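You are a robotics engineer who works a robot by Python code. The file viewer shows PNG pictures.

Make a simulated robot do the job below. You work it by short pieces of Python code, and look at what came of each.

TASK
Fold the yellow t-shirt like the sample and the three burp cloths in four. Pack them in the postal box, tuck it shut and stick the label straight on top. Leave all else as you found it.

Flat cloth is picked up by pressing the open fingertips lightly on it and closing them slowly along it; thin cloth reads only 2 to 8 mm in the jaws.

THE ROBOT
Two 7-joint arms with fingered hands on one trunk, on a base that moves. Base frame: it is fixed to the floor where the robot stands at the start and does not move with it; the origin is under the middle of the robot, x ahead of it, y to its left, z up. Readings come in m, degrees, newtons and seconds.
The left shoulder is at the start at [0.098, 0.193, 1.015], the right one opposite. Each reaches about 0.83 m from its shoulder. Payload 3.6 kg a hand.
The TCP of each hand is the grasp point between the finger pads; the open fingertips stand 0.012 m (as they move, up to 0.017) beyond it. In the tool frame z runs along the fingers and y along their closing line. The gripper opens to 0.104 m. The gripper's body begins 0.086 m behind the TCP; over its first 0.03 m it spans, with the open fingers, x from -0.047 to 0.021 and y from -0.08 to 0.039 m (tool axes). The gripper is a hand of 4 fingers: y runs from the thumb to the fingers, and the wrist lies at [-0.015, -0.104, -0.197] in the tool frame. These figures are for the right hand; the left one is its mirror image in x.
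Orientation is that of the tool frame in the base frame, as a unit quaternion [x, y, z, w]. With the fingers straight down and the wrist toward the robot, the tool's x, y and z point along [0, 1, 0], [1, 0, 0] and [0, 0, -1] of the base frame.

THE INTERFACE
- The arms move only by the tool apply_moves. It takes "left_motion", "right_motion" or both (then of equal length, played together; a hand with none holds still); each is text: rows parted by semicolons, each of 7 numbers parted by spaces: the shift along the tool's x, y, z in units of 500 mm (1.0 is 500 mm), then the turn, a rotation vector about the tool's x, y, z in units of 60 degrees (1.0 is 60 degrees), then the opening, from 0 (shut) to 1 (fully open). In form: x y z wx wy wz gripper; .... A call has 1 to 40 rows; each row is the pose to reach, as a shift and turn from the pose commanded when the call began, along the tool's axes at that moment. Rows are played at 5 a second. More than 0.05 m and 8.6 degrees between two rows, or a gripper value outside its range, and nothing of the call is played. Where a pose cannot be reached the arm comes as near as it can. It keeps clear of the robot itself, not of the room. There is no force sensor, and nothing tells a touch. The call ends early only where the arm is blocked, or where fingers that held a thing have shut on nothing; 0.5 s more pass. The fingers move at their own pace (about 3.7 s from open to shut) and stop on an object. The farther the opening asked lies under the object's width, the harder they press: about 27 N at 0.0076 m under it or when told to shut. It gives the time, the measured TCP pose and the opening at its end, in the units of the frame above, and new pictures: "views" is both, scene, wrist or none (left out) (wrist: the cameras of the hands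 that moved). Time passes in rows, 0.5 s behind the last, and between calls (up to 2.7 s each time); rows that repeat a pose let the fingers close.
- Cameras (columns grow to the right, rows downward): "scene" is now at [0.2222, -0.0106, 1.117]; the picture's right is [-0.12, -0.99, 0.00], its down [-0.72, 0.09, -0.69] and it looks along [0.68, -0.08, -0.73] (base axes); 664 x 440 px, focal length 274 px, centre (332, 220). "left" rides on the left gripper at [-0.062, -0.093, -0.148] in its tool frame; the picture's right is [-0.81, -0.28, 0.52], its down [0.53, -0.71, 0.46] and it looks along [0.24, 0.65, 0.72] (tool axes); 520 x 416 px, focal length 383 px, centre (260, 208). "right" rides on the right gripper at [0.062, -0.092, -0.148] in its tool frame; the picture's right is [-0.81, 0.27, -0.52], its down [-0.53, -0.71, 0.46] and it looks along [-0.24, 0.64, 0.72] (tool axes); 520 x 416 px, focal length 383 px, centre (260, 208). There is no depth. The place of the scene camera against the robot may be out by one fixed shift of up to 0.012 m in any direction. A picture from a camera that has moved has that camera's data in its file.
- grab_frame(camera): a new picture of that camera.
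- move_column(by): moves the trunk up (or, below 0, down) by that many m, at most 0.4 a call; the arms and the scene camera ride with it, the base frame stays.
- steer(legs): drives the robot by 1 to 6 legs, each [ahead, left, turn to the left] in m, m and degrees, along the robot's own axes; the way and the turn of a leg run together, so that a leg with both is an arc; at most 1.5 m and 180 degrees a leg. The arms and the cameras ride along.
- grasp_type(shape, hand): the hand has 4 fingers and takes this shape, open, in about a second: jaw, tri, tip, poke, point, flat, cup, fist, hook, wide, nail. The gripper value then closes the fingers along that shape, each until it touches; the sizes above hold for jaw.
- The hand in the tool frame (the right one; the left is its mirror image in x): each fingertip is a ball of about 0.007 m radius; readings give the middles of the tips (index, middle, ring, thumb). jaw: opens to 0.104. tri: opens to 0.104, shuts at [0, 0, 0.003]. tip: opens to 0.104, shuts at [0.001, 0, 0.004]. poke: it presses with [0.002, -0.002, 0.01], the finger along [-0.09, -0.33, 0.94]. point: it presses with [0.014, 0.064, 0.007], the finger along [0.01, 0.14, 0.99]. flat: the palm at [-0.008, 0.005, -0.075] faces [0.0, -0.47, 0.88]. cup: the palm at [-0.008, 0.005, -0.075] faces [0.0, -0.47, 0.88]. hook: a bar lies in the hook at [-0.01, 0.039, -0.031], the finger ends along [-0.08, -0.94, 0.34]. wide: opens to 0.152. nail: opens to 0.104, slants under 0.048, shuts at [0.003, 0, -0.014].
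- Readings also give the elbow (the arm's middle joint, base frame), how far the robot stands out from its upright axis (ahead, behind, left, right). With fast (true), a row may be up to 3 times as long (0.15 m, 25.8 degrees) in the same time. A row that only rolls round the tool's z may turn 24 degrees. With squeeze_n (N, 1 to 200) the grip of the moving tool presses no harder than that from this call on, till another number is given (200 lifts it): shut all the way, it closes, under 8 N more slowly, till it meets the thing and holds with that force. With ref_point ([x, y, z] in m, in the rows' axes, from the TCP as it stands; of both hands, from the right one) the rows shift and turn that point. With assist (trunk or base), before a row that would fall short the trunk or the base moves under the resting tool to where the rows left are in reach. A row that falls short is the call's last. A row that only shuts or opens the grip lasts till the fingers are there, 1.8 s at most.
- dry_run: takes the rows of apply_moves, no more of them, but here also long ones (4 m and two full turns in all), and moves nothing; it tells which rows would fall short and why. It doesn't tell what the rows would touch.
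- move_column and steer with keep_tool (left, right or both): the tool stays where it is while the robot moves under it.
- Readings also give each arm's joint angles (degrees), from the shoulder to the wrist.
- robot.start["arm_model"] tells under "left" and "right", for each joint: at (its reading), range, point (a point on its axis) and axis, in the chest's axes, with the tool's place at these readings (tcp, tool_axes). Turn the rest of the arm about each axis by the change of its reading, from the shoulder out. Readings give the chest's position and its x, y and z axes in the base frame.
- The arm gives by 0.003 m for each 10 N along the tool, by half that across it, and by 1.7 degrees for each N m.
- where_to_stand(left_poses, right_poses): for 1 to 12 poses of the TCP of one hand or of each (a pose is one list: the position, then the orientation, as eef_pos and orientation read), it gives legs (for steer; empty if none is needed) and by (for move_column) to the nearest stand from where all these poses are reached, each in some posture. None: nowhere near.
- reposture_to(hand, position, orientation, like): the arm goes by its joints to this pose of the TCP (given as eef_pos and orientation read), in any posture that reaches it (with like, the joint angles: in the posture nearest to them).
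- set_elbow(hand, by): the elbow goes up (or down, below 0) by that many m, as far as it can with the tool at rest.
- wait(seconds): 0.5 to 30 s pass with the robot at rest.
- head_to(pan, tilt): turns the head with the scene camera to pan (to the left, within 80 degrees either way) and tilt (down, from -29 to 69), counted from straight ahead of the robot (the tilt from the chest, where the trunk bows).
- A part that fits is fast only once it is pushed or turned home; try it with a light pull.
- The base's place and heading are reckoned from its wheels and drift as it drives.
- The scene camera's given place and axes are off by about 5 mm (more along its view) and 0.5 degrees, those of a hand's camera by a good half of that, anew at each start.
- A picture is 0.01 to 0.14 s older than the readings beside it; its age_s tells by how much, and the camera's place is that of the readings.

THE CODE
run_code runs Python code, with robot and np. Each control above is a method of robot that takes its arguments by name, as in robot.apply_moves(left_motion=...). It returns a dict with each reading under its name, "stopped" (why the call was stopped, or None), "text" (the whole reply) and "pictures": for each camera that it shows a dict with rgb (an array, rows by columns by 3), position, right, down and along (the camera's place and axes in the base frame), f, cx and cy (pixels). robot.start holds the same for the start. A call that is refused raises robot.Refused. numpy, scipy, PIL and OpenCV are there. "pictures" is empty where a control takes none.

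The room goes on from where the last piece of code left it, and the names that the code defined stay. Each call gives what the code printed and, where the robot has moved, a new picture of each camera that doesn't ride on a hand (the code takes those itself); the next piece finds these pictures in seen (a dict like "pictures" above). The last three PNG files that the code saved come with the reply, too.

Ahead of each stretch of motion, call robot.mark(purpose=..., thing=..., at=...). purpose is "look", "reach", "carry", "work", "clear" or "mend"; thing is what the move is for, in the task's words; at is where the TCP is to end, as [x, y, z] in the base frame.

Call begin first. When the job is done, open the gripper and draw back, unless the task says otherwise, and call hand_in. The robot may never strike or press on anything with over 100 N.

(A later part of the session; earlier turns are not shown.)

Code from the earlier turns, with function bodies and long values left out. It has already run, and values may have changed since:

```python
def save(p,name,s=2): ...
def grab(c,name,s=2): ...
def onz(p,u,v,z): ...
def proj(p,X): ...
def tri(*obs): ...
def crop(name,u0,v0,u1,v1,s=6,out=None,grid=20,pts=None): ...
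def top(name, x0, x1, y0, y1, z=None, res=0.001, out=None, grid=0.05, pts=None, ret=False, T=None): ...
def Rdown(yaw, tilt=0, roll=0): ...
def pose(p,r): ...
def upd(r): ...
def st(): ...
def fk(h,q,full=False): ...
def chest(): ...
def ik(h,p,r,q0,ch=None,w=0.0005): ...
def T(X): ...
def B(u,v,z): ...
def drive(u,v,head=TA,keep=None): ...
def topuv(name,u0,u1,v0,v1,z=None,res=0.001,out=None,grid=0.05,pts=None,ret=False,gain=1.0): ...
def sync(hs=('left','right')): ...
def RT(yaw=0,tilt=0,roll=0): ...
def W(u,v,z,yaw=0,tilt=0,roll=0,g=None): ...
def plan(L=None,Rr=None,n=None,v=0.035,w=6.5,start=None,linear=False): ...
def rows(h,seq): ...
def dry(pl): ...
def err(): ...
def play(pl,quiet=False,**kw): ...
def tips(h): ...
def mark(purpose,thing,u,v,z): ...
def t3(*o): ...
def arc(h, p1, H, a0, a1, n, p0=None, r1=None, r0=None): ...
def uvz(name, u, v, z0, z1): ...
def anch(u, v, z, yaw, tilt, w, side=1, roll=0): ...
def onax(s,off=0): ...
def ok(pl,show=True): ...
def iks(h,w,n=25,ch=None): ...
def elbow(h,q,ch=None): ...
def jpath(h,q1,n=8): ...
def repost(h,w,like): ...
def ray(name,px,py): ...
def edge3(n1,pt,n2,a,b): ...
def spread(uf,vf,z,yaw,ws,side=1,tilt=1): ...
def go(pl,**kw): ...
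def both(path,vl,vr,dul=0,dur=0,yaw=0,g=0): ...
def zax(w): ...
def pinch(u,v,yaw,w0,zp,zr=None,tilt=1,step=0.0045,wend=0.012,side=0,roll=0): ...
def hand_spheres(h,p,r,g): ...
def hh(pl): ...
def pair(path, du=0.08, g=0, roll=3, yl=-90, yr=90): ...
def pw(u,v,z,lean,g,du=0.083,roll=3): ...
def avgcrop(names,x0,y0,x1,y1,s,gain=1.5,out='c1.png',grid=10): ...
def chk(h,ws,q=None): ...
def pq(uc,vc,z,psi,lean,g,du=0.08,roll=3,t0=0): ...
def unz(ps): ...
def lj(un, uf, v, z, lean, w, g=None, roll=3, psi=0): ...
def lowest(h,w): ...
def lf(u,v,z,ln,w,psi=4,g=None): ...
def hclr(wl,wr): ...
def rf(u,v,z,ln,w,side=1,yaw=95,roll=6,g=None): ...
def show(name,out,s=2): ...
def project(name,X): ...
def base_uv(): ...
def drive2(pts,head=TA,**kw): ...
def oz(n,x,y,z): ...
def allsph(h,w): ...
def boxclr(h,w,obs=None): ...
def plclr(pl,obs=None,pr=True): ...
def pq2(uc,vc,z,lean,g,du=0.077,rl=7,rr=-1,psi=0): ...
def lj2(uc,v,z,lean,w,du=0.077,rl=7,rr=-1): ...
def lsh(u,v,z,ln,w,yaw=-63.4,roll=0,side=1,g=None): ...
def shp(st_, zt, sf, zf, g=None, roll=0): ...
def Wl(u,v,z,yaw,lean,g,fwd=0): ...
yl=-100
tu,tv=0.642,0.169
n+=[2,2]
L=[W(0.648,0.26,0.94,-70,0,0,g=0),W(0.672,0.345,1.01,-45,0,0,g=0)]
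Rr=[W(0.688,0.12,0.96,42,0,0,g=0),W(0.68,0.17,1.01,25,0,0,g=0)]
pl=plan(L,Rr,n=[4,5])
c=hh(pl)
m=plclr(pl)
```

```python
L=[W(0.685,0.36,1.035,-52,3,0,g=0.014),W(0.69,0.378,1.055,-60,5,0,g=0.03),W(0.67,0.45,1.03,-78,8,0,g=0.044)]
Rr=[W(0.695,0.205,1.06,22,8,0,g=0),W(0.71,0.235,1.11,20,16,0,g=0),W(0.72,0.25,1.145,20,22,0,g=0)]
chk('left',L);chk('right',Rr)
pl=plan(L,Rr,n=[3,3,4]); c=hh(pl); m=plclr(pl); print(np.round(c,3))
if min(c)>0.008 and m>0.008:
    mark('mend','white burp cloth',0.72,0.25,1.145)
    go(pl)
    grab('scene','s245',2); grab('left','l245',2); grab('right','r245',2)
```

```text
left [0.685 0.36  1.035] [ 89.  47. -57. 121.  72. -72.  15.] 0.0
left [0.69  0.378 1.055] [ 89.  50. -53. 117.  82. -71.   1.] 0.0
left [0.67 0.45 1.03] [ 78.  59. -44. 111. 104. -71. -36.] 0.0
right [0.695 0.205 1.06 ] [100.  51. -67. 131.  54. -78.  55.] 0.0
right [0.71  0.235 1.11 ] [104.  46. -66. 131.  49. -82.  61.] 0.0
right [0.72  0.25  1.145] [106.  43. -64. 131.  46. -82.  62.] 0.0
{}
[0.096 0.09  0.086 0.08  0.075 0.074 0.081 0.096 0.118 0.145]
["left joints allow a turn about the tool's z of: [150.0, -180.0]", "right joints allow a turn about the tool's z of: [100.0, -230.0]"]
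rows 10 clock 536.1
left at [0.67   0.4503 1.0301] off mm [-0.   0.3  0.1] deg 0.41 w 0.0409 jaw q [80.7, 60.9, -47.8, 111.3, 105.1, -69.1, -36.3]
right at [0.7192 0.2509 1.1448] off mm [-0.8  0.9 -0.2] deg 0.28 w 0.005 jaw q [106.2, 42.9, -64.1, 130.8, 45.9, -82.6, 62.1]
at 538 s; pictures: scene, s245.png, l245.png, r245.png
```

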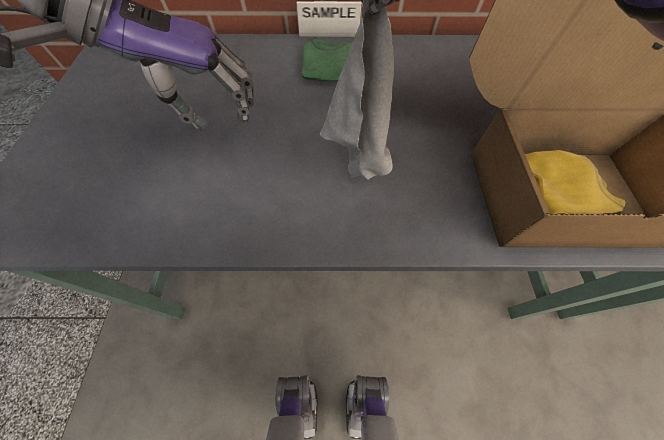

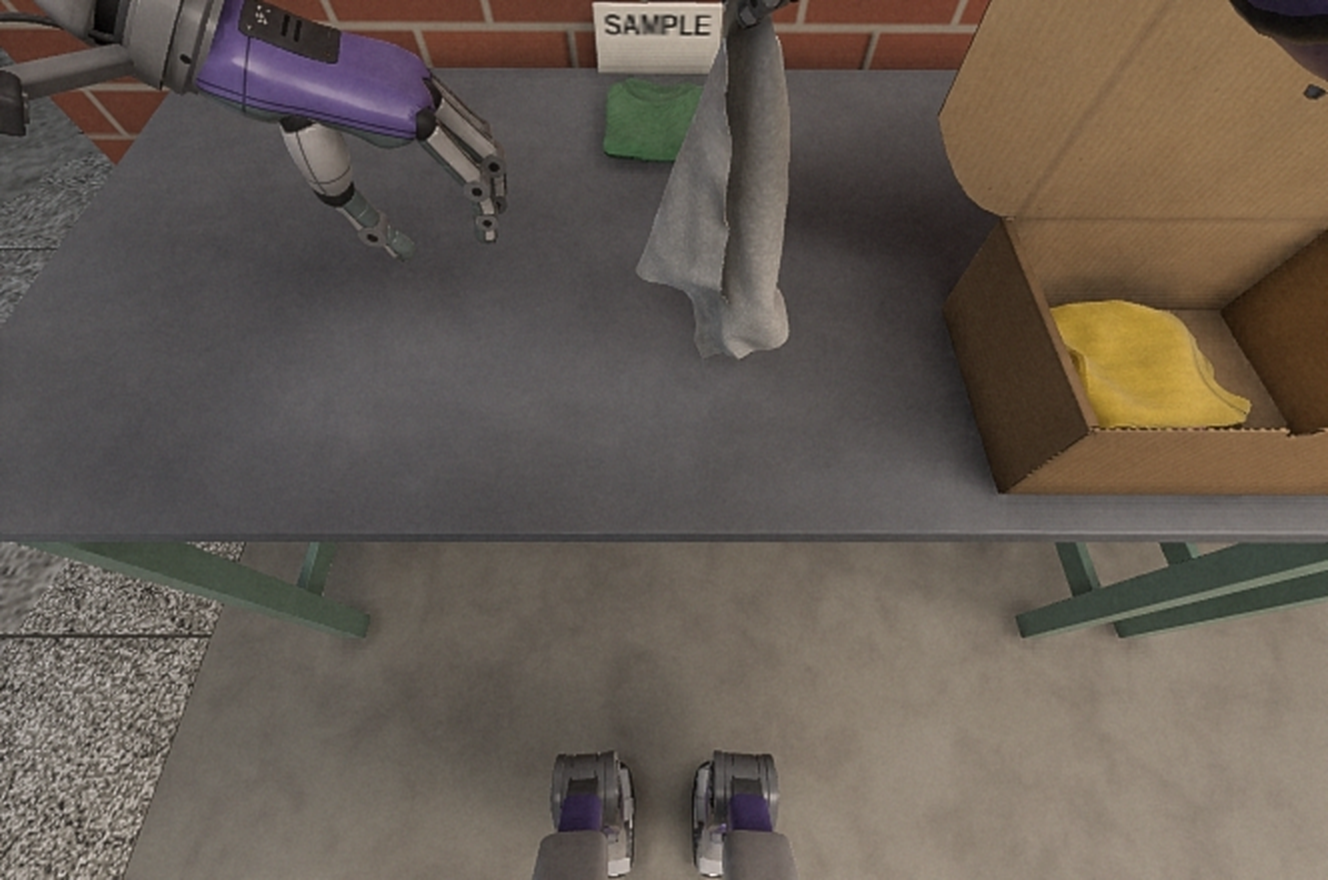

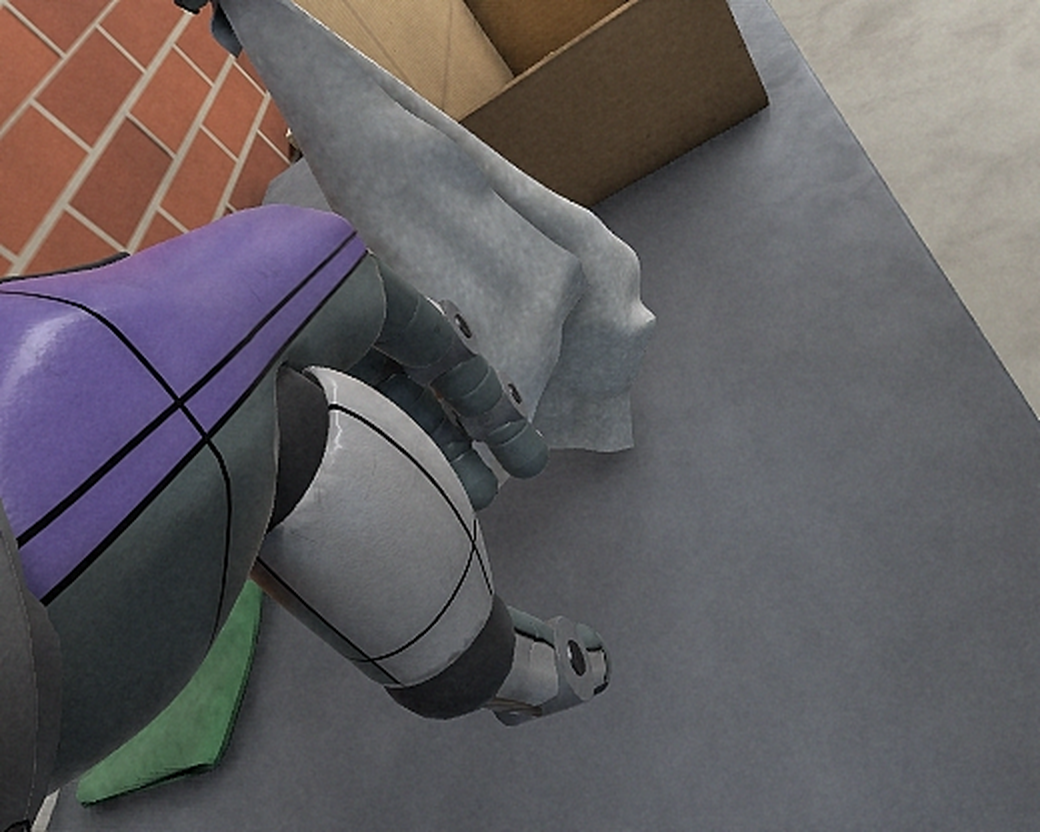

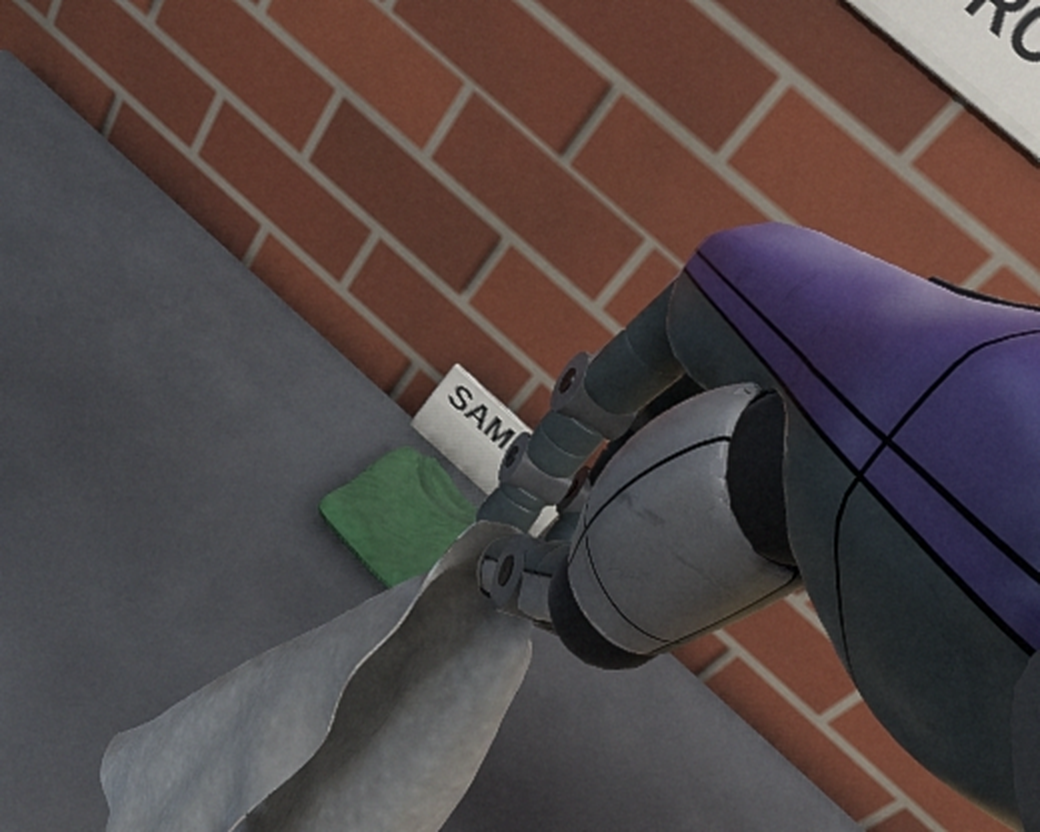

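```python
for i in range(5): grab('left','l245_%d'%i,0); grab('right','r245_%d'%i,0); grab('scene','s245_%d'%i,0)
avgcrop(['s245_%d'%i for i in range(5)],305,60,415,190,8,gain=1.7,out='c1.png',grid=10)
avgcrop(['l245_%d'%i for i in range(5)],170,40,340,260,5,gain=1.4,out='c2.png',grid=10)
avgcrop(['r245_%d'%i for i in range(5)],30,250,280,416,4,gain=1.7,out='c3.png',grid=10)
```

```text
at 542 s; pictures: c1.png, c2.png, c3.png
```

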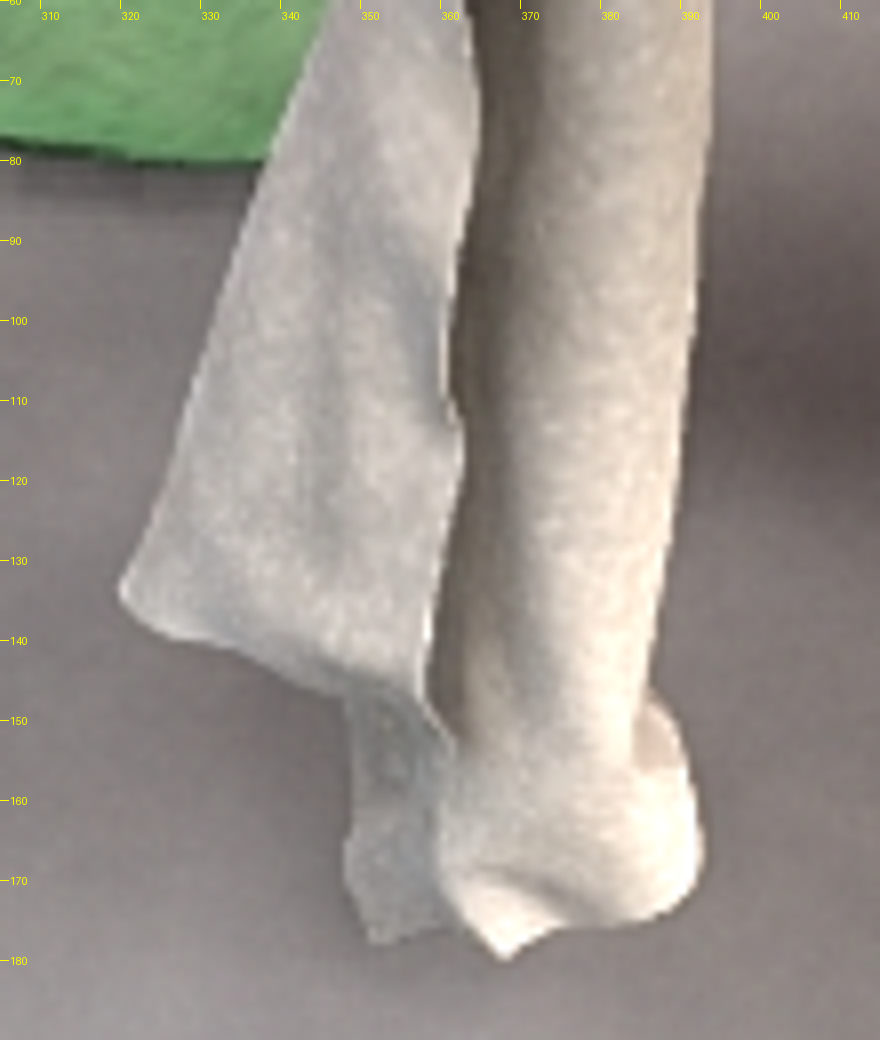

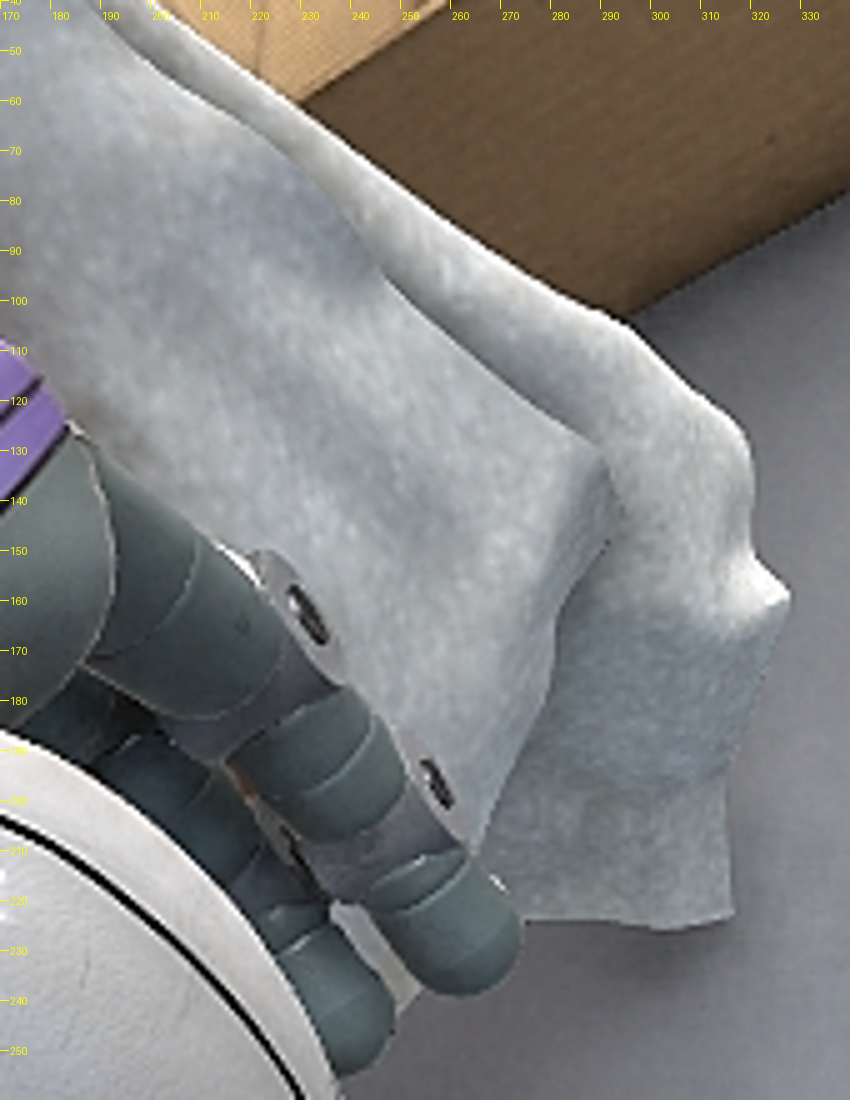

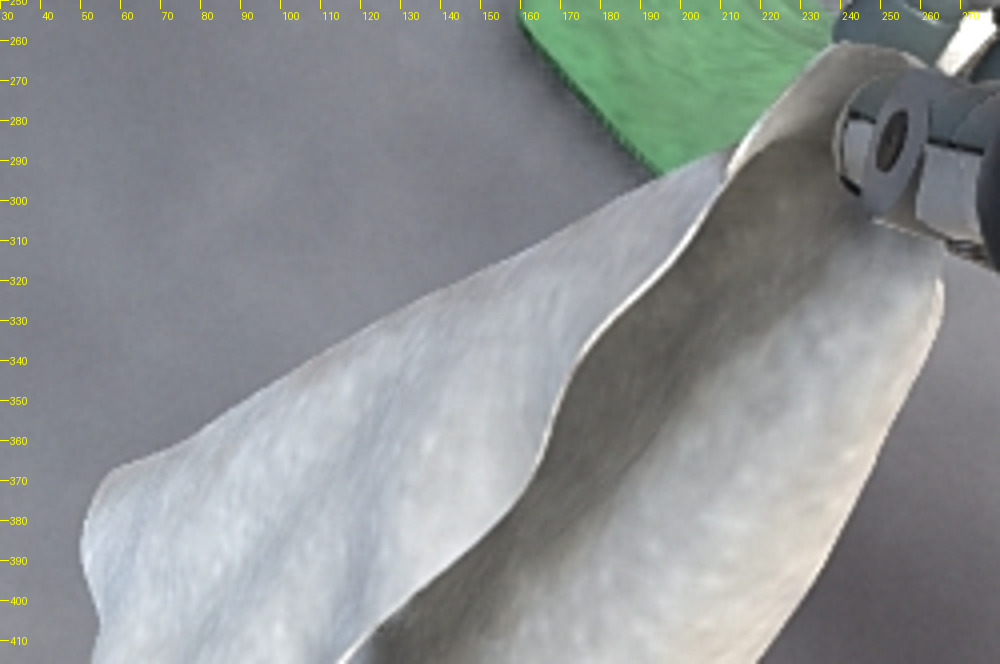

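```python
print('c2',t3(('s245',362,153),('l245',294,143)))
print('kink',t3(('s245',358,147),('l245',289,130)))
print('fold',t3(('s245',320,134),('r245',51,385)))
print('fold',t3(('s245',320,134),('l245',251,243)))
print('c3',t3(('s245',351.5,177.5),('l245',316,222)))
print('tube bottom',t3(('s245',368,179.5),('l245',328,159)))
def epi(nA,pA,nB,poly):
    # the point on polyline poly (picture nB) that meets the ray of pA
    best=None
    poly=np.array(poly,float)
    for i in range(len(poly)-1):
        for t in np.linspace(0,1,25):
            q=poly[i]+(poly[i+1]-poly[i])*t
            X,e=t3((nA,*pA),(nB,*q))
            if best is None or max(e)<best[1]: best=(X,max(e),q)
    return np.round(best[0],4),round(best[1],4),best[2].round(0)
hemL=[(188,40),(200,53),(222,66),(235,80),(246,95),(265,112),(289,130),(294,143)]
hemR=[(211,292),(200,313),(178,333),(168,355),(160,375),(135,395),(114,415)]
for p in [(364.5,75),(361.5,95),(361,108),(362.5,117),(359.5,130),(358,143)]:
    print(p,epi('s245',p,'l245',hemL),epi('s245',p,'r245',hemR))
tubeS=[(393.5,60),(393,85),(390,115),(386,145)]
```

```text
c2 (array([0.6823, 0.2451, 0.9461]), [0.0027, 0.0027])
kink (array([0.6755, 0.2538, 0.968 ]), [0.0023, 0.0023])
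fold (array([0.737 , 0.3118, 0.9363]), [0.004, 0.004])
fold (array([0.7559, 0.3174, 0.9157]), [0.0027, 0.0027])
c3 (array([0.7161, 0.2544, 0.8348]), [0.0019, 0.0019])
tube bottom (array([0.6672, 0.23  , 0.8943]), [0.002, 0.002])
(364.5, 75) (array([0.6952, 0.2533, 1.0786]), 0.0001, array([192.,  44.])) (array([0.6521, 0.2588, 1.108 ]), 0.0, array([119., 410.]))
(361.5, 95) (array([0.6878, 0.2553, 1.0556]), 0.0, array([217.,  63.])) (array([0.6747, 0.2577, 1.0659]), 0.0008, array([114., 415.]))
(361, 108) (array([0.6854, 0.2543, 1.0369]), 0.0, array([234.,  79.])) (array([0.6967, 0.2555, 1.0283]), 0.0026, array([114., 415.]))
(362.5, 117) (array([0.687 , 0.2505, 1.02  ]), 0.0, array([244.,  92.])) (array([0.7133, 0.2523, 0.9988]), 0.0055, array([114., 415.]))
(359.5, 130) (array([0.6828, 0.2532, 0.9997]), 0.0002, array([261., 108.])) (array([0.7495, 0.2507, 0.9379]), 0.0064, array([114., 415.]))
(358, 143) (array([0.6773, 0.2539, 0.9784]), 0.0001, array([279., 122.])) (array([0.7963, 0.2471, 0.8577]), 0.0092, array([114., 415.]))
at 542 s; pictures: none, as the robot has not moved
```

```python
print([ (j['range']) for j in robot.start['arm_model']['left']['joints']] if 'joints' in robot.start['arm_model']['left'] else robot.start['arm_model']['left'])
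print([ (j['range']) for j in robot.start['arm_model']['right']['joints']] if 'joints' in robot.start['arm_model']['right'] else '')
for yr in (-10,-25,-40,-55):
    for vv_ in (0.22,0.30):
        chk('right',[W(0.73,vv_,1.145,yr,22,0,g=0)])
for yl in (20,35,50,65):
    for rl_ in (-40,-60):
        print(yl,rl_,end=' '); chk('left',[W(0.69,0.31,0.97,yl,0,rl_,g=0.04)])
```

```text
{'at': [151.16, 48.29, -75.0, 123.09, 85.67, -98.98, 73.24], 'range': [[-66.0, 170.0], [-23.0, 147.0], [-147.0, 147.0], [2.0, 144.0], [-164.0, 164.0], [-115.0, 115.0], [-172.0, 172.0]], 'point': [[0.02, 0.1246, 0.0], [0.02, 0.1926, 0.0], [0.05, 0.2625, 0.0546], [0.1237, 0.4068, 0.2039], [0.1266, 0.3276, 0.2593], [0.1122, 0.1423, 0.3211], [0.1651, 0.1423, 0.306]], 'axis': [[0.0, -1.0, 0.0], [-0.876, 0.0, 0.4824], [-0.3209, -0.7465, -0.5828], [0.9393, -0.1722, -0.2967], [0.0737, 0.946, -0.3156], [-0.2631, -0.2868, -0.9212], [-0.9617, 0.0014, 0.2742]], 'slides': [False, False, False, False, False, False, False], 'tcp': [0.3144, 0.1271, 0.2267], 'tool_axes': [[0.0018, 1.0, 0.0012], [0.7978, -0.0022, 0.603], [0.603, -0.0001, -0.7978]]}

right [0.73  0.22  1.145] [ 113.   33.  -73.  128.   38. -110.   86.] 0.0
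right [0.73  0.3   1.145] [ 118.   18.  -78.  118.   39. -113.   92.] 0.0
right [0.73  0.22  1.145] [ 131.   27.  -92.  121.   51. -113.  108.] 0.0
right [0.73  0.3   1.145] [ 134.   11.  -94.  110.   56. -113.  114.] 0.0
right [0.73  0.22  1.145] [ 142.   17. -104.  112.   66. -113.  124.] 0.0
right [0.73  0.3   1.145] [ 142.    2. -104.   99.   71. -113.  126.] 0.0
right [0.73  0.22  1.145] [ 148.    8. -113.  101.   80. -113.  134.] 0.0
right [0.73  0.3   1.145] [ 147.   -6. -112.   86.   85. -113.  133.] 0.0
20 -40 left [0.69 0.31 0.97] [ 52.  31. -44. 133.  14. -83.  93.] 0.0
20 -60 left [0.69 0.31 0.97] [ 129.   34. -145.  132.  162.   62.   17.] 0.0004
35 -40 left [0.69 0.31 0.97] [ 56.  27. -54. 133.   1. -97. 109.] 0.0
35 -60 left [0.69 0.31 0.97] [ 42.  33. -53. 134. 162.  71. -55.] 0.0128
50 -40 left [0.69 0.31 0.97] [  44.    8.  -45.  130.  -24. -106.   99.] 0.0
50 -60 left [0.69 0.31 0.97] [ 32.  16. -46. 133. 148.  81. -64.] 0.0
65 -40 left [0.69 0.31 0.97] [  44.   -1.  -47.  123.  -39. -113.  103.] 0.0
65 -60 left [0.69 0.31 0.97] [ 19.  -8. -39. 126. 124.  75. -72.] 0.0
at 542 s; pictures: none, as the robot has not moved
```

```python
for uu_ in (0.76,0.80):
  for yl in (-80,-65):
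    for rl_ in (35,50,60):
        print(yl,rl_,end=' '); chk('left',[W(uu_,0.27,0.97,yl,0,rl_,g=0.04)])
for yr,tl_ in ((20,22),(10,22),(0,22),(0,30),(-10,30)):
    print(yr,tl_,end=' '); chk('right',[W(0.82,0.25,1.145,yr,tl_,0,g=0)])
r_=W(0,0,0,-70,0,55)[1]; print([np.round(T(r_.apply(a))-T(np.zeros(3)),2) for a in np.eye(3)])
```

```text
-80 35 left [0.76 0.27 0.97] [ 80.  27. -62. 110.  41. -65. -20.] 0.0
-80 50 left [0.76 0.27 0.97] [ 71.  27. -61. 117.  20. -64. -22.] 0.0
-80 60 left [0.76 0.27 0.97] [ 64.  26. -60. 119.   6. -60. -25.] 0.0
-65 35 left [0.76 0.27 0.97] [ 80.  23. -65. 111.  27. -76.  -2.] 0.0
-65 50 left [0.76 0.27 0.97] [ 75.  21. -68. 115.   8. -77.  -4.] 0.0
-65 60 left [0.76 0.27 0.97] [ 72.  21. -71. 116.  -6. -77.  -6.] 0.0
-80 35 left [0.8  0.27 0.97] [ 83.  25. -63. 101.  45. -60. -25.] 0.0
-80 50 left [0.8  0.27 0.97] [ 74.  25. -60. 108.  24. -59. -26.] 0.0
-80 60 left [0.8  0.27 0.97] [ 67.  24. -59. 110.  10. -55. -28.] 0.0
-65 35 left [0.8  0.27 0.97] [ 83.  21. -64. 102.  31. -70.  -6.] 0.0
-65 50 left [0.8  0.27 0.97] [ 78.  20. -67. 107.  10. -71.  -7.] 0.0
-65 60 left [0.8  0.27 0.97] [ 74.  19. -69. 108.  -3. -71.  -8.] 0.0
20 22 right [0.82  0.25  1.145] [106.  37. -66. 108.  46. -70.  50.] 0.0
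10 22 right [0.82  0.25  1.145] [108.  34. -68. 109.  39. -80.  60.] 0.0
0 22 right [0.82  0.25  1.145] [110.  29. -70. 108.  35. -90.  69.] 0.0
0 30 right [0.82  0.25  1.145] [107.  31. -71. 114.  24. -89.  72.] 0.0
-10 30 right [0.82  0.25  1.145] [109.  26. -74. 110.  22. -99.  78.] 0.0
[array([0.54, 0.2 , 0.82]), array([ 0.34, -0.94,  0.  ]), array([ 0.77,  0.28, -0.57])]
at 542 s; pictures: none, as the robot has not moved
```

```python
def fa(u,v,z,yaw,roll,w,side=1):
    # pose with the centre of the finger-side (or thumb-side) tip at u,v,z
    r=RT(yaw,0,roll); p=B(u,v,z)-r.apply([0,side*(w/2+0.0075),0.0035]); return (p,r,w/0.104)
for du_ in (0,0.04,0.08):
    L=[W(0.63+du_,0.38,1.01,-76,4,25,g=0.042),fa(0.635+du_,0.24,0.985,-72,48,0.04),fa(0.70+du_,0.249,0.972,-70,50,0.04)]
    chk('left',L)
    pl=plan(L,None,n=[4,4,3]); print(ok(pl))
```

```text
left [0.63 0.38 1.01] [ 71.  55. -48. 141.  58. -68.  -8.] 0.0
left [0.624 0.265 0.987] [ 71.  23. -74. 141.   5. -94.  -1.] 0.0
left [0.688 0.274 0.974] [ 72.  26. -71. 130.   6. -83.  -3.] 0.0
left hand would fall short: row 6 (row 6: joint 4 at its end (1 is at the shoulder); short by 0.038 m and 6.0 degrees; another posture of the arm reaches the last pose; with assist the robot looks for a place from which the rows are in reach)
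False
left [0.67 0.38 1.01] [ 75.  53. -50. 133.  61. -66. -14.] 0.0
left [0.664 0.265 0.987] [ 73.  24. -71. 134.   9. -87.  -3.] 0.0
left [0.728 0.274 0.974] [ 74.  26. -69. 123.   9. -77.  -5.] 0.0
True
left [0.71 0.38 1.01] [ 78.  50. -52. 124.  63. -64. -19.] 0.0
left [0.704 0.265 0.987] [ 75.  25. -68. 127.  13. -81.  -5.] 0.0
left [0.768 0.274 0.974] [ 77.  25. -67. 115.  13. -71.  -8.] 0.0
True
at 542 s; pictures: scene
```

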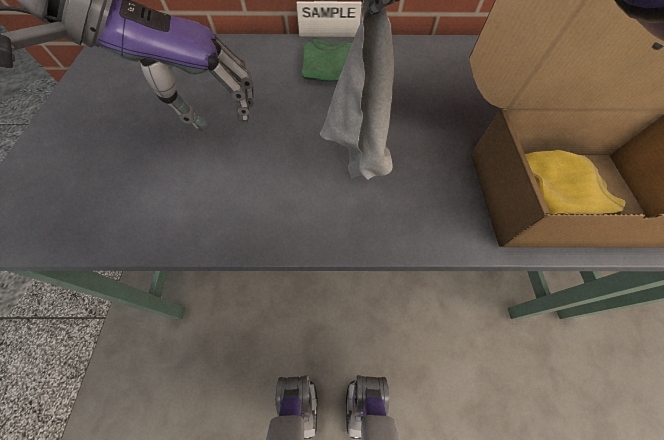

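```python
L=[W(0.685,0.42,1.02,-76,4,20,g=0.042),W(0.70,0.385,1.005,-73,0,42,g=0.04)]
Rr=[W(0.765,0.252,1.155,13,22,0,g=0),W(0.80,0.255,1.16,8,22,0,g=0)]
chk('left',L);chk('right',Rr)
pl=plan(L,Rr,n=[3,4]); c=hh(pl); m=plclr(pl); print(np.round(c,3))
if min(c)>0.008 and m>0.008:
    mark('mend','white burp cloth',0.70,0.385,1.005)
    go(pl)
for i in range(3): grab('left','l246_%d'%i,0); grab('scene','s246_%d'%i,0); grab('right','r246_%d'%i,0)
show('l246_2','c2.png'); show('r246_2','c3.png')
crop('s246_2',290,20,420,170,7,out='c1.png',grid=10)
```

```text
left [0.685 0.42  1.02 ] [ 79.  59. -49. 126.  76. -62. -23.] 0.0
left [0.7   0.385 1.005] [ 72.  49. -55. 136.  36. -69. -12.] 0.0
right [0.765 0.252 1.155] [108.  37. -66. 121.  42. -85.  63.] 0.0
right [0.8   0.255 1.16 ] [110.  33. -67. 113.  40. -86.  64.] 0.0
{}
[0.14  0.136 0.134 0.131 0.127 0.125 0.125]
["left joints allow a turn about the tool's z of: [240.0, -170.0]", "right joints allow a turn about the tool's z of: [120.0, -200.0]"]
rows 7 clock 544.3
left at [0.7    0.3854 1.0053] off mm [0.  0.4 0.3] deg 0.13 w 0.0405 jaw q [77.2, 51.5, -60.2, 135.9, 35.5, -66.5, -8.3]
right at [0.7998 0.2552 1.1601] off mm [-0.2  0.2  0.1] deg 0.23 w 0.005 jaw q [109.9, 32.7, -67.2, 112.6, 39.9, -86.2, 63.5]
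at 546 s; pictures: scene, c2.png, c3.png, c1.png
```

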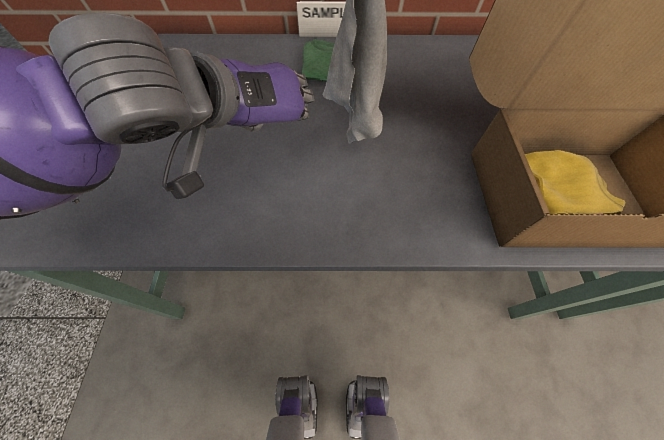

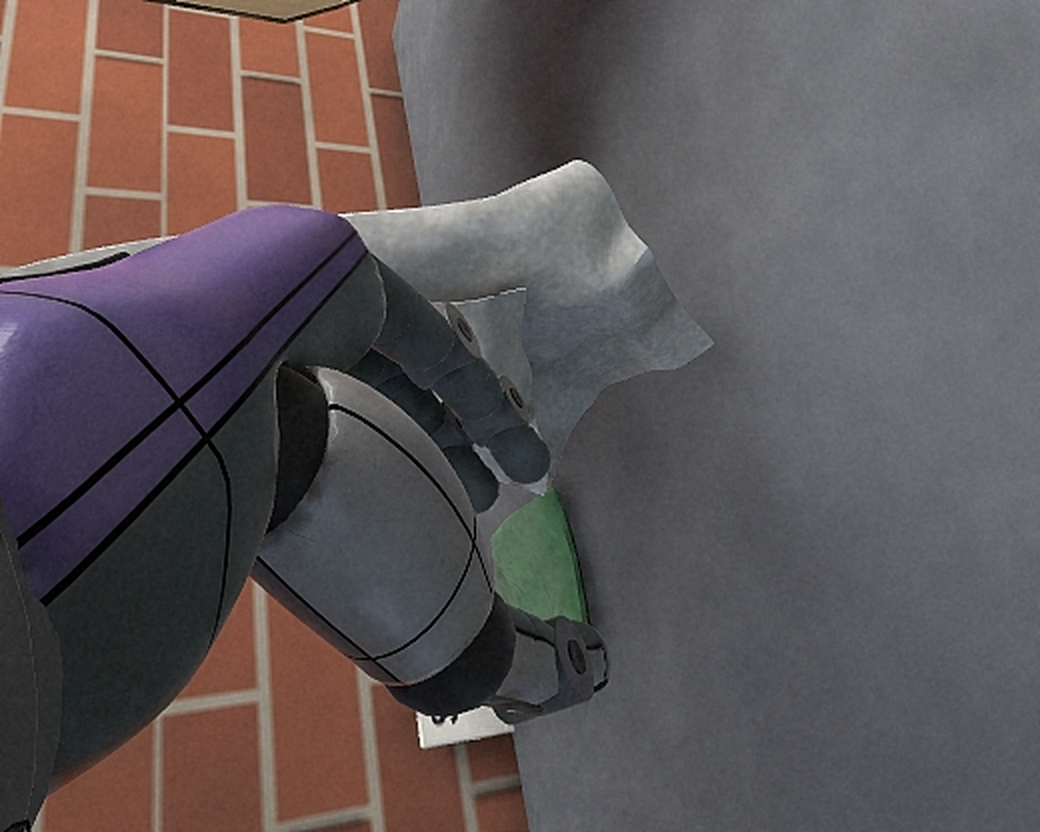

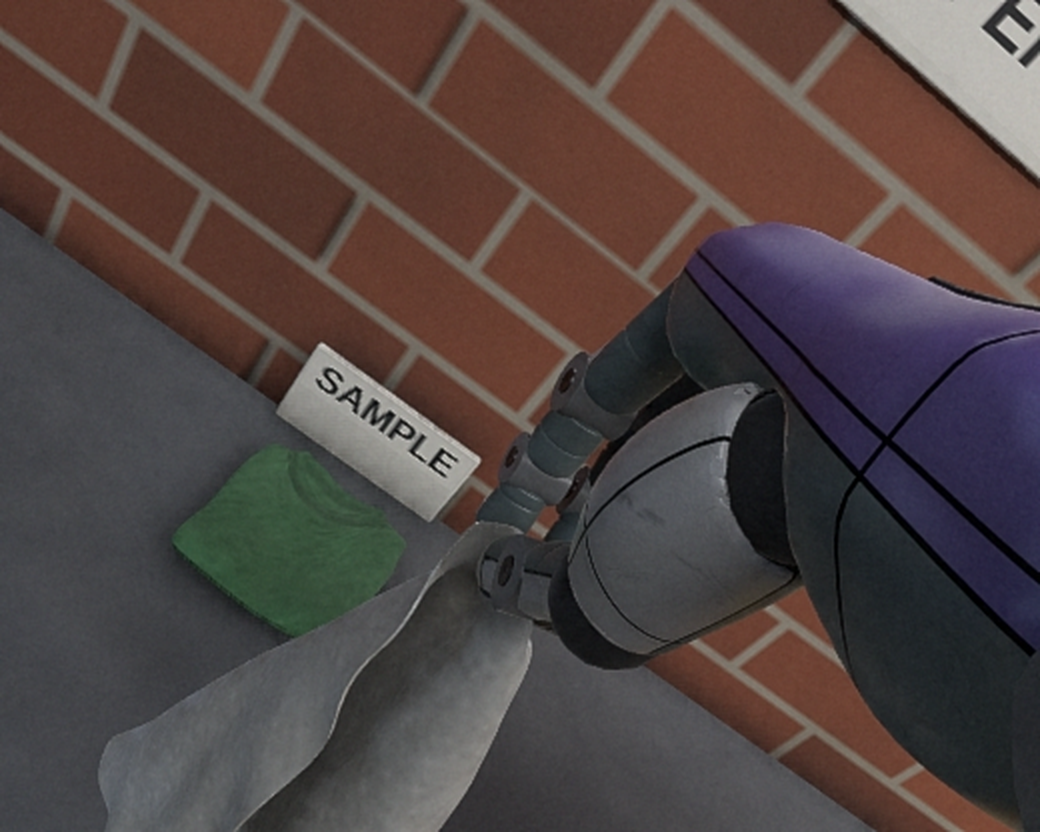

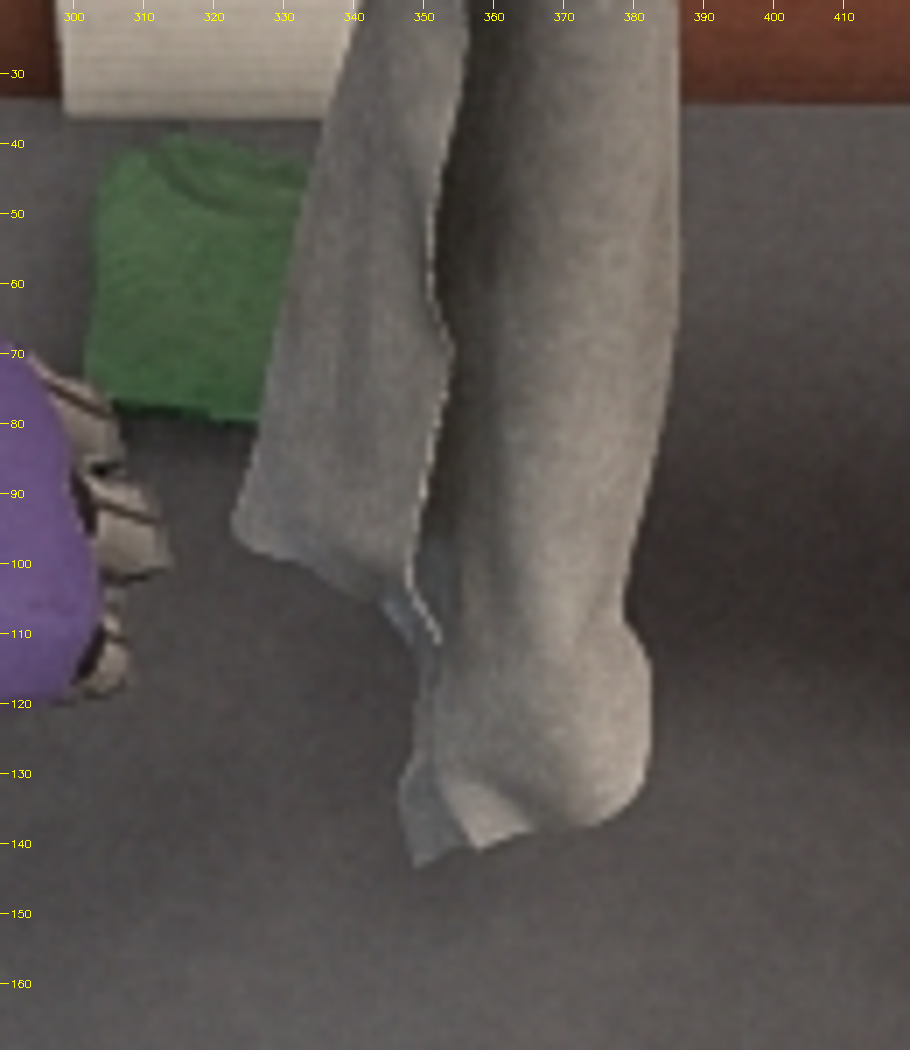

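```python
print('c2',t3(('s246_2',352.5,111.5),('l246_2',262.5,144.5)))
print('fold',t3(('s246_2',323,95),('l246_2',272,247)))
print('c3',t3(('s246_2',349,143),('l246_2',356,172)))
print('tube',t3(('s246_2',358,141),('l246_2',323,126)))
for p in [(348,101),(349.5,92),(351,84)]:
    print(p,epi('s246_2',p,'l246_2',[(200,154),(222,152),(240,149),(262.5,144.5)]))
# tube: ray limits at the height of the grasp
for p in [(353,95),(356,95),(380,95)]:
    print(p,[np.round(oz('s246_2',*p,z),3).tolist() for z in (0.97,0.985,1.0)])
for p in [(215,103),(245,98)]:
    o,d=ray('l246_2',*p); o=T(o); d=T(d)-T(np.zeros(3)); print(p,[np.round(o+d*((vv_-o[1])/d[1]),3).tolist() for vv_ in (0.24,0.22,0.205)])
```

```text
c2 (array([0.7648, 0.2572, 0.9592]), [0.0034, 0.0034])
fold (array([0.8512, 0.3116, 0.9282]), [0.0017, 0.0017])
c3 (array([0.8012, 0.2567, 0.845 ]), [0.0024, 0.0024])
tube (array([0.75  , 0.2445, 0.9054]), [0.0014, 0.0014])
(348, 101) (array([0.7574, 0.2681, 0.9909]), 0.0, array([226., 151.]))
(349.5, 92) (array([0.7633, 0.2662, 1.0034]), 0.0001, array([207., 153.]))
(351, 84) (array([0.7723, 0.2627, 1.0085]), 0.0024, array([200., 154.]))
(353, 95) [[0.799, 0.257, 0.97], [0.78, 0.259, 0.985], [0.76, 0.26, 1.0]]
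(356, 95) [[0.799, 0.252, 0.97], [0.78, 0.254, 0.985], [0.76, 0.256, 1.0]]
(380, 95) [[0.799, 0.209, 0.97], [0.78, 0.213, 0.985], [0.76, 0.216, 1.0]]
(215, 103) [[0.737, 0.24, 1.0], [0.759, 0.22, 0.992], [0.775, 0.205, 0.986]]
(245, 98) [[0.73, 0.24, 0.979], [0.75, 0.22, 0.969], [0.766, 0.205, 0.962]]
at 546 s; pictures: none, as the robot has not moved
```

```python
L=[W(0.70,0.315,1.0,-73,0,47,g=0.04),fa(0.735,0.251,0.990,-72,50,0.04)]
pl=plan(L,None,n=[3,3]); 
mark('mend','white burp cloth',0.724,0.277,0.992)
go(pl)
for i in range(3): grab('left','l247_%d'%i,0); grab('scene','s247_%d'%i,0); grab('right','r247_%d'%i,0)
show('l247_2','c2.png'); show('r247_2','c3.png')
crop('s247_2',290,20,420,170,7,out='c1.png',grid=10); print(tips('left'))
```

```text
["left joints allow a turn about the tool's z of: [220.0, -140.0]"]
rows 6 clock 547.6
left at [0.7243 0.2764 0.9926] off mm [0.3 0.1 0.4] deg 0.25 w 0.0404 jaw q [78.5, 27.6, -70.2, 125.5, 13.6, -77.0, -4.6]
right at [0.7999 0.2552 1.1597] off mm [-0.1  0.2 -0.3] deg 0.23 w 0.005 jaw q [109.8, 32.7, -67.2, 112.7, 39.9, -86.2, 63.5]
[[0.7321 0.2499 0.9852]
 [0.7432 0.2526 0.998 ]
 [0.7513 0.2554 1.0138]
 [0.7178 0.3044 0.9909]]
at 549 s; pictures: scene, c2.png, c3.png, c1.png
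```

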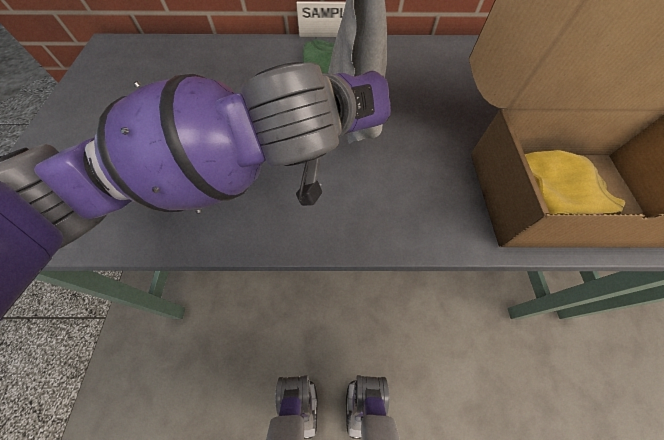

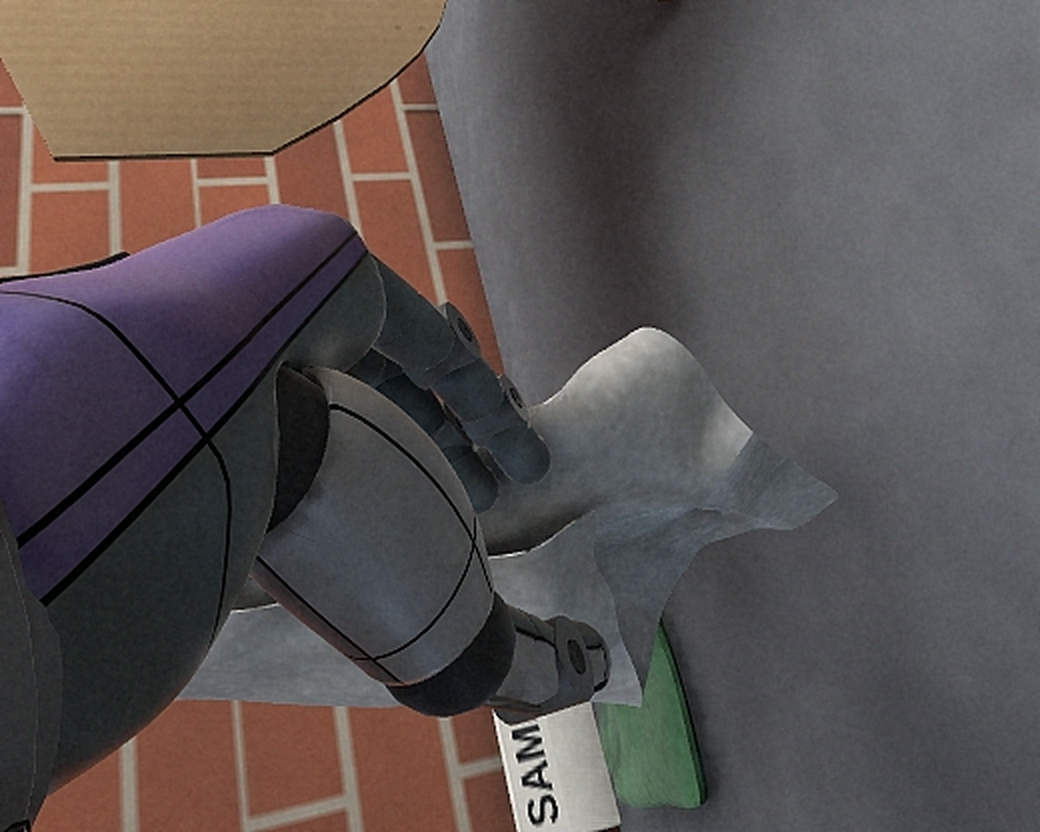

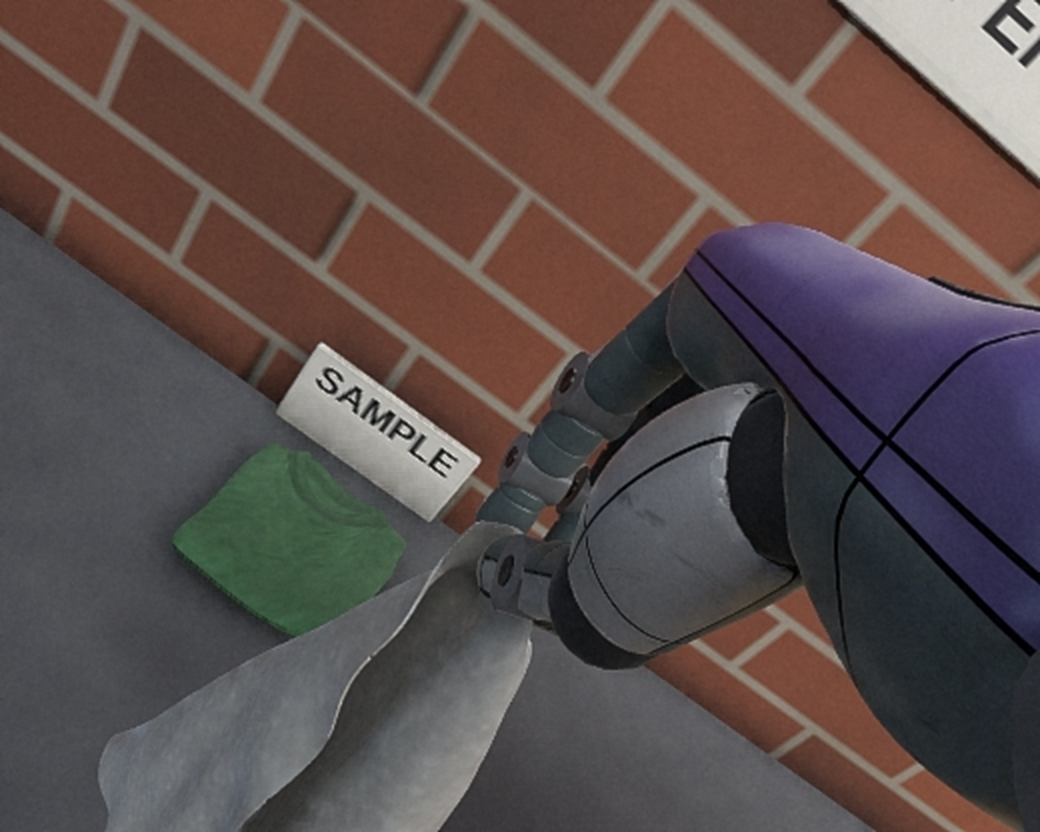

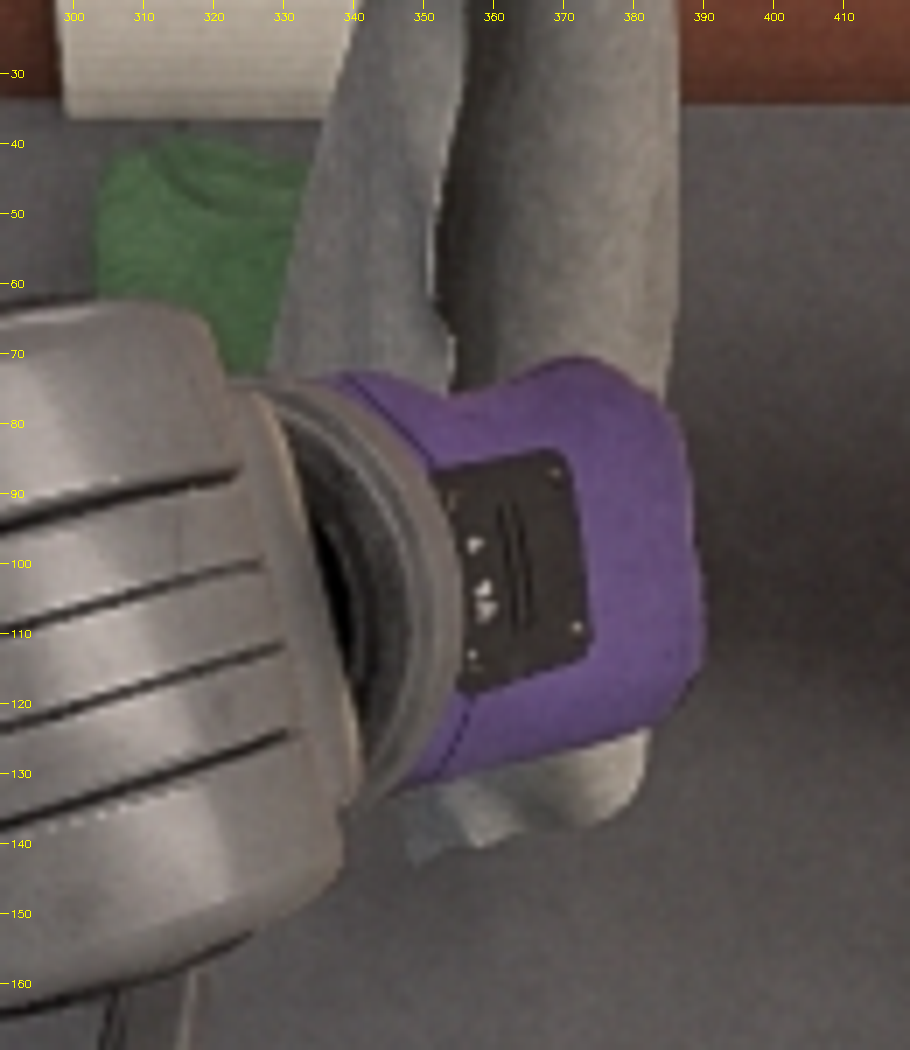

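```python
print('c2',t3(('l247_2',297,254),('l246_2',262.5,144.5)))
print('fold',t3(('l247_2',321,352),('l246_2',272,247)))
for p in [(247,278),(265,276),(280,266)]:
    print(p,epi('l247_2',p,'l246_2',[(200,154),(222,152),(240,149),(262.5,144.5)]))
crop('l247_2',220,190,340,360,6,out='c1.png',grid=10)
```

```text
c2 (array([0.765 , 0.2542, 0.956 ]), [0.0003, 0.0003])
fold (array([0.8516, 0.3104, 0.9259]), [0.0005, 0.0005])
(247, 278) (array([0.7638, 0.264 , 0.991 ]), 0.0, array([223., 152.]))
(265, 276) (array([0.7567, 0.2664, 0.982 ]), 0.0001, array([237., 150.]))
(280, 266) (array([0.7604, 0.2611, 0.9706]), 0.0, array([248., 147.]))
at 549 s; pictures: c1.png
```

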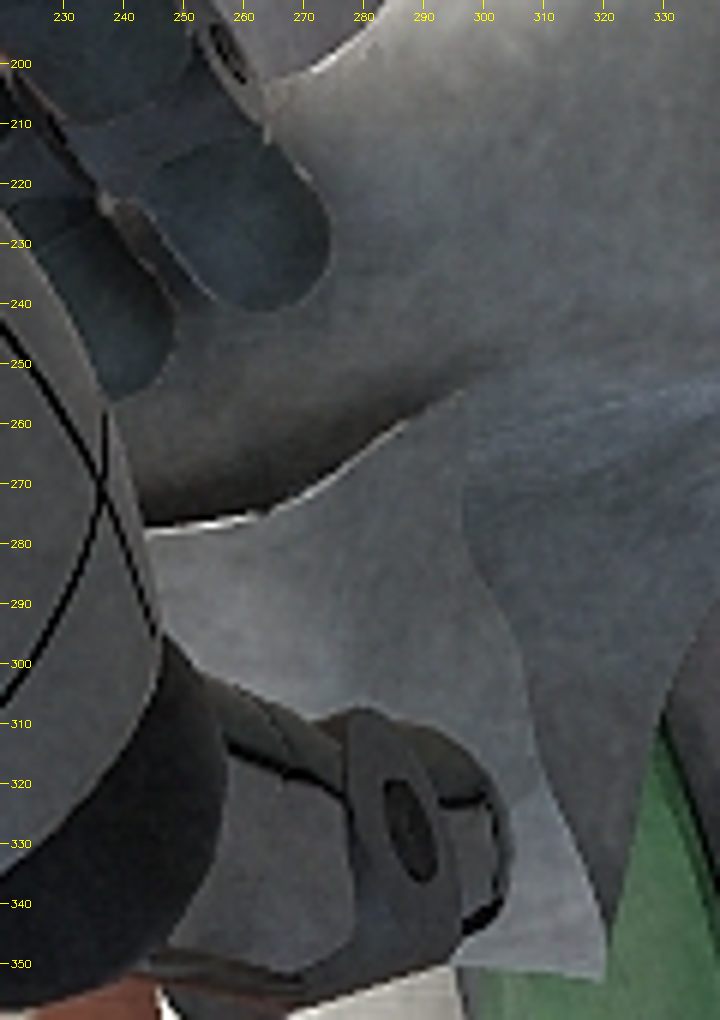

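```python
L=[fa(0.757,0.248,0.986,-72,50,0.037),fa(0.783,0.256,0.983,-72,50,0.032),fa(0.784,0.265,0.983,-72,50,0.015),fa(0.783,0.271,0.983,-72,50,0.0),fa(0.783,0.271,0.983,-72,50,0.0)]
L.append(W(0.765,0.32,0.995,-68,0,42,g=0))
pl=plan(L,None,n=[2,2,3,3,2,3])
mark('mend','white burp cloth',0.765,0.32,0.995)
go(pl,squeeze_n=14)
grab('left','l248',2); grab('scene','s248',0); grab('right','r248',2)
crop('s248',270,0,420,170,6,out='c1.png',grid=10)
```

```text
["left joints allow a turn about the tool's z of: [80.0, -150.0]"]
rows 15 clock 554.5
left at [0.7646 0.3198 0.9954] off mm [-0.4 -0.2  0.4] deg 0.29 w 0.0025 jaw q [80.7, 32.5, -63.3, 118.5, 28.1, -72.0, -7.4]
right at [0.7996 0.2555 1.1594] off mm [-0.4  0.5 -0.6] deg 0.23 w 0.005 jaw q [109.7, 32.7, -67.2, 112.7, 39.9, -86.1, 63.5]
at 556 s; pictures: scene, l248.png, r248.png, c1.png
```

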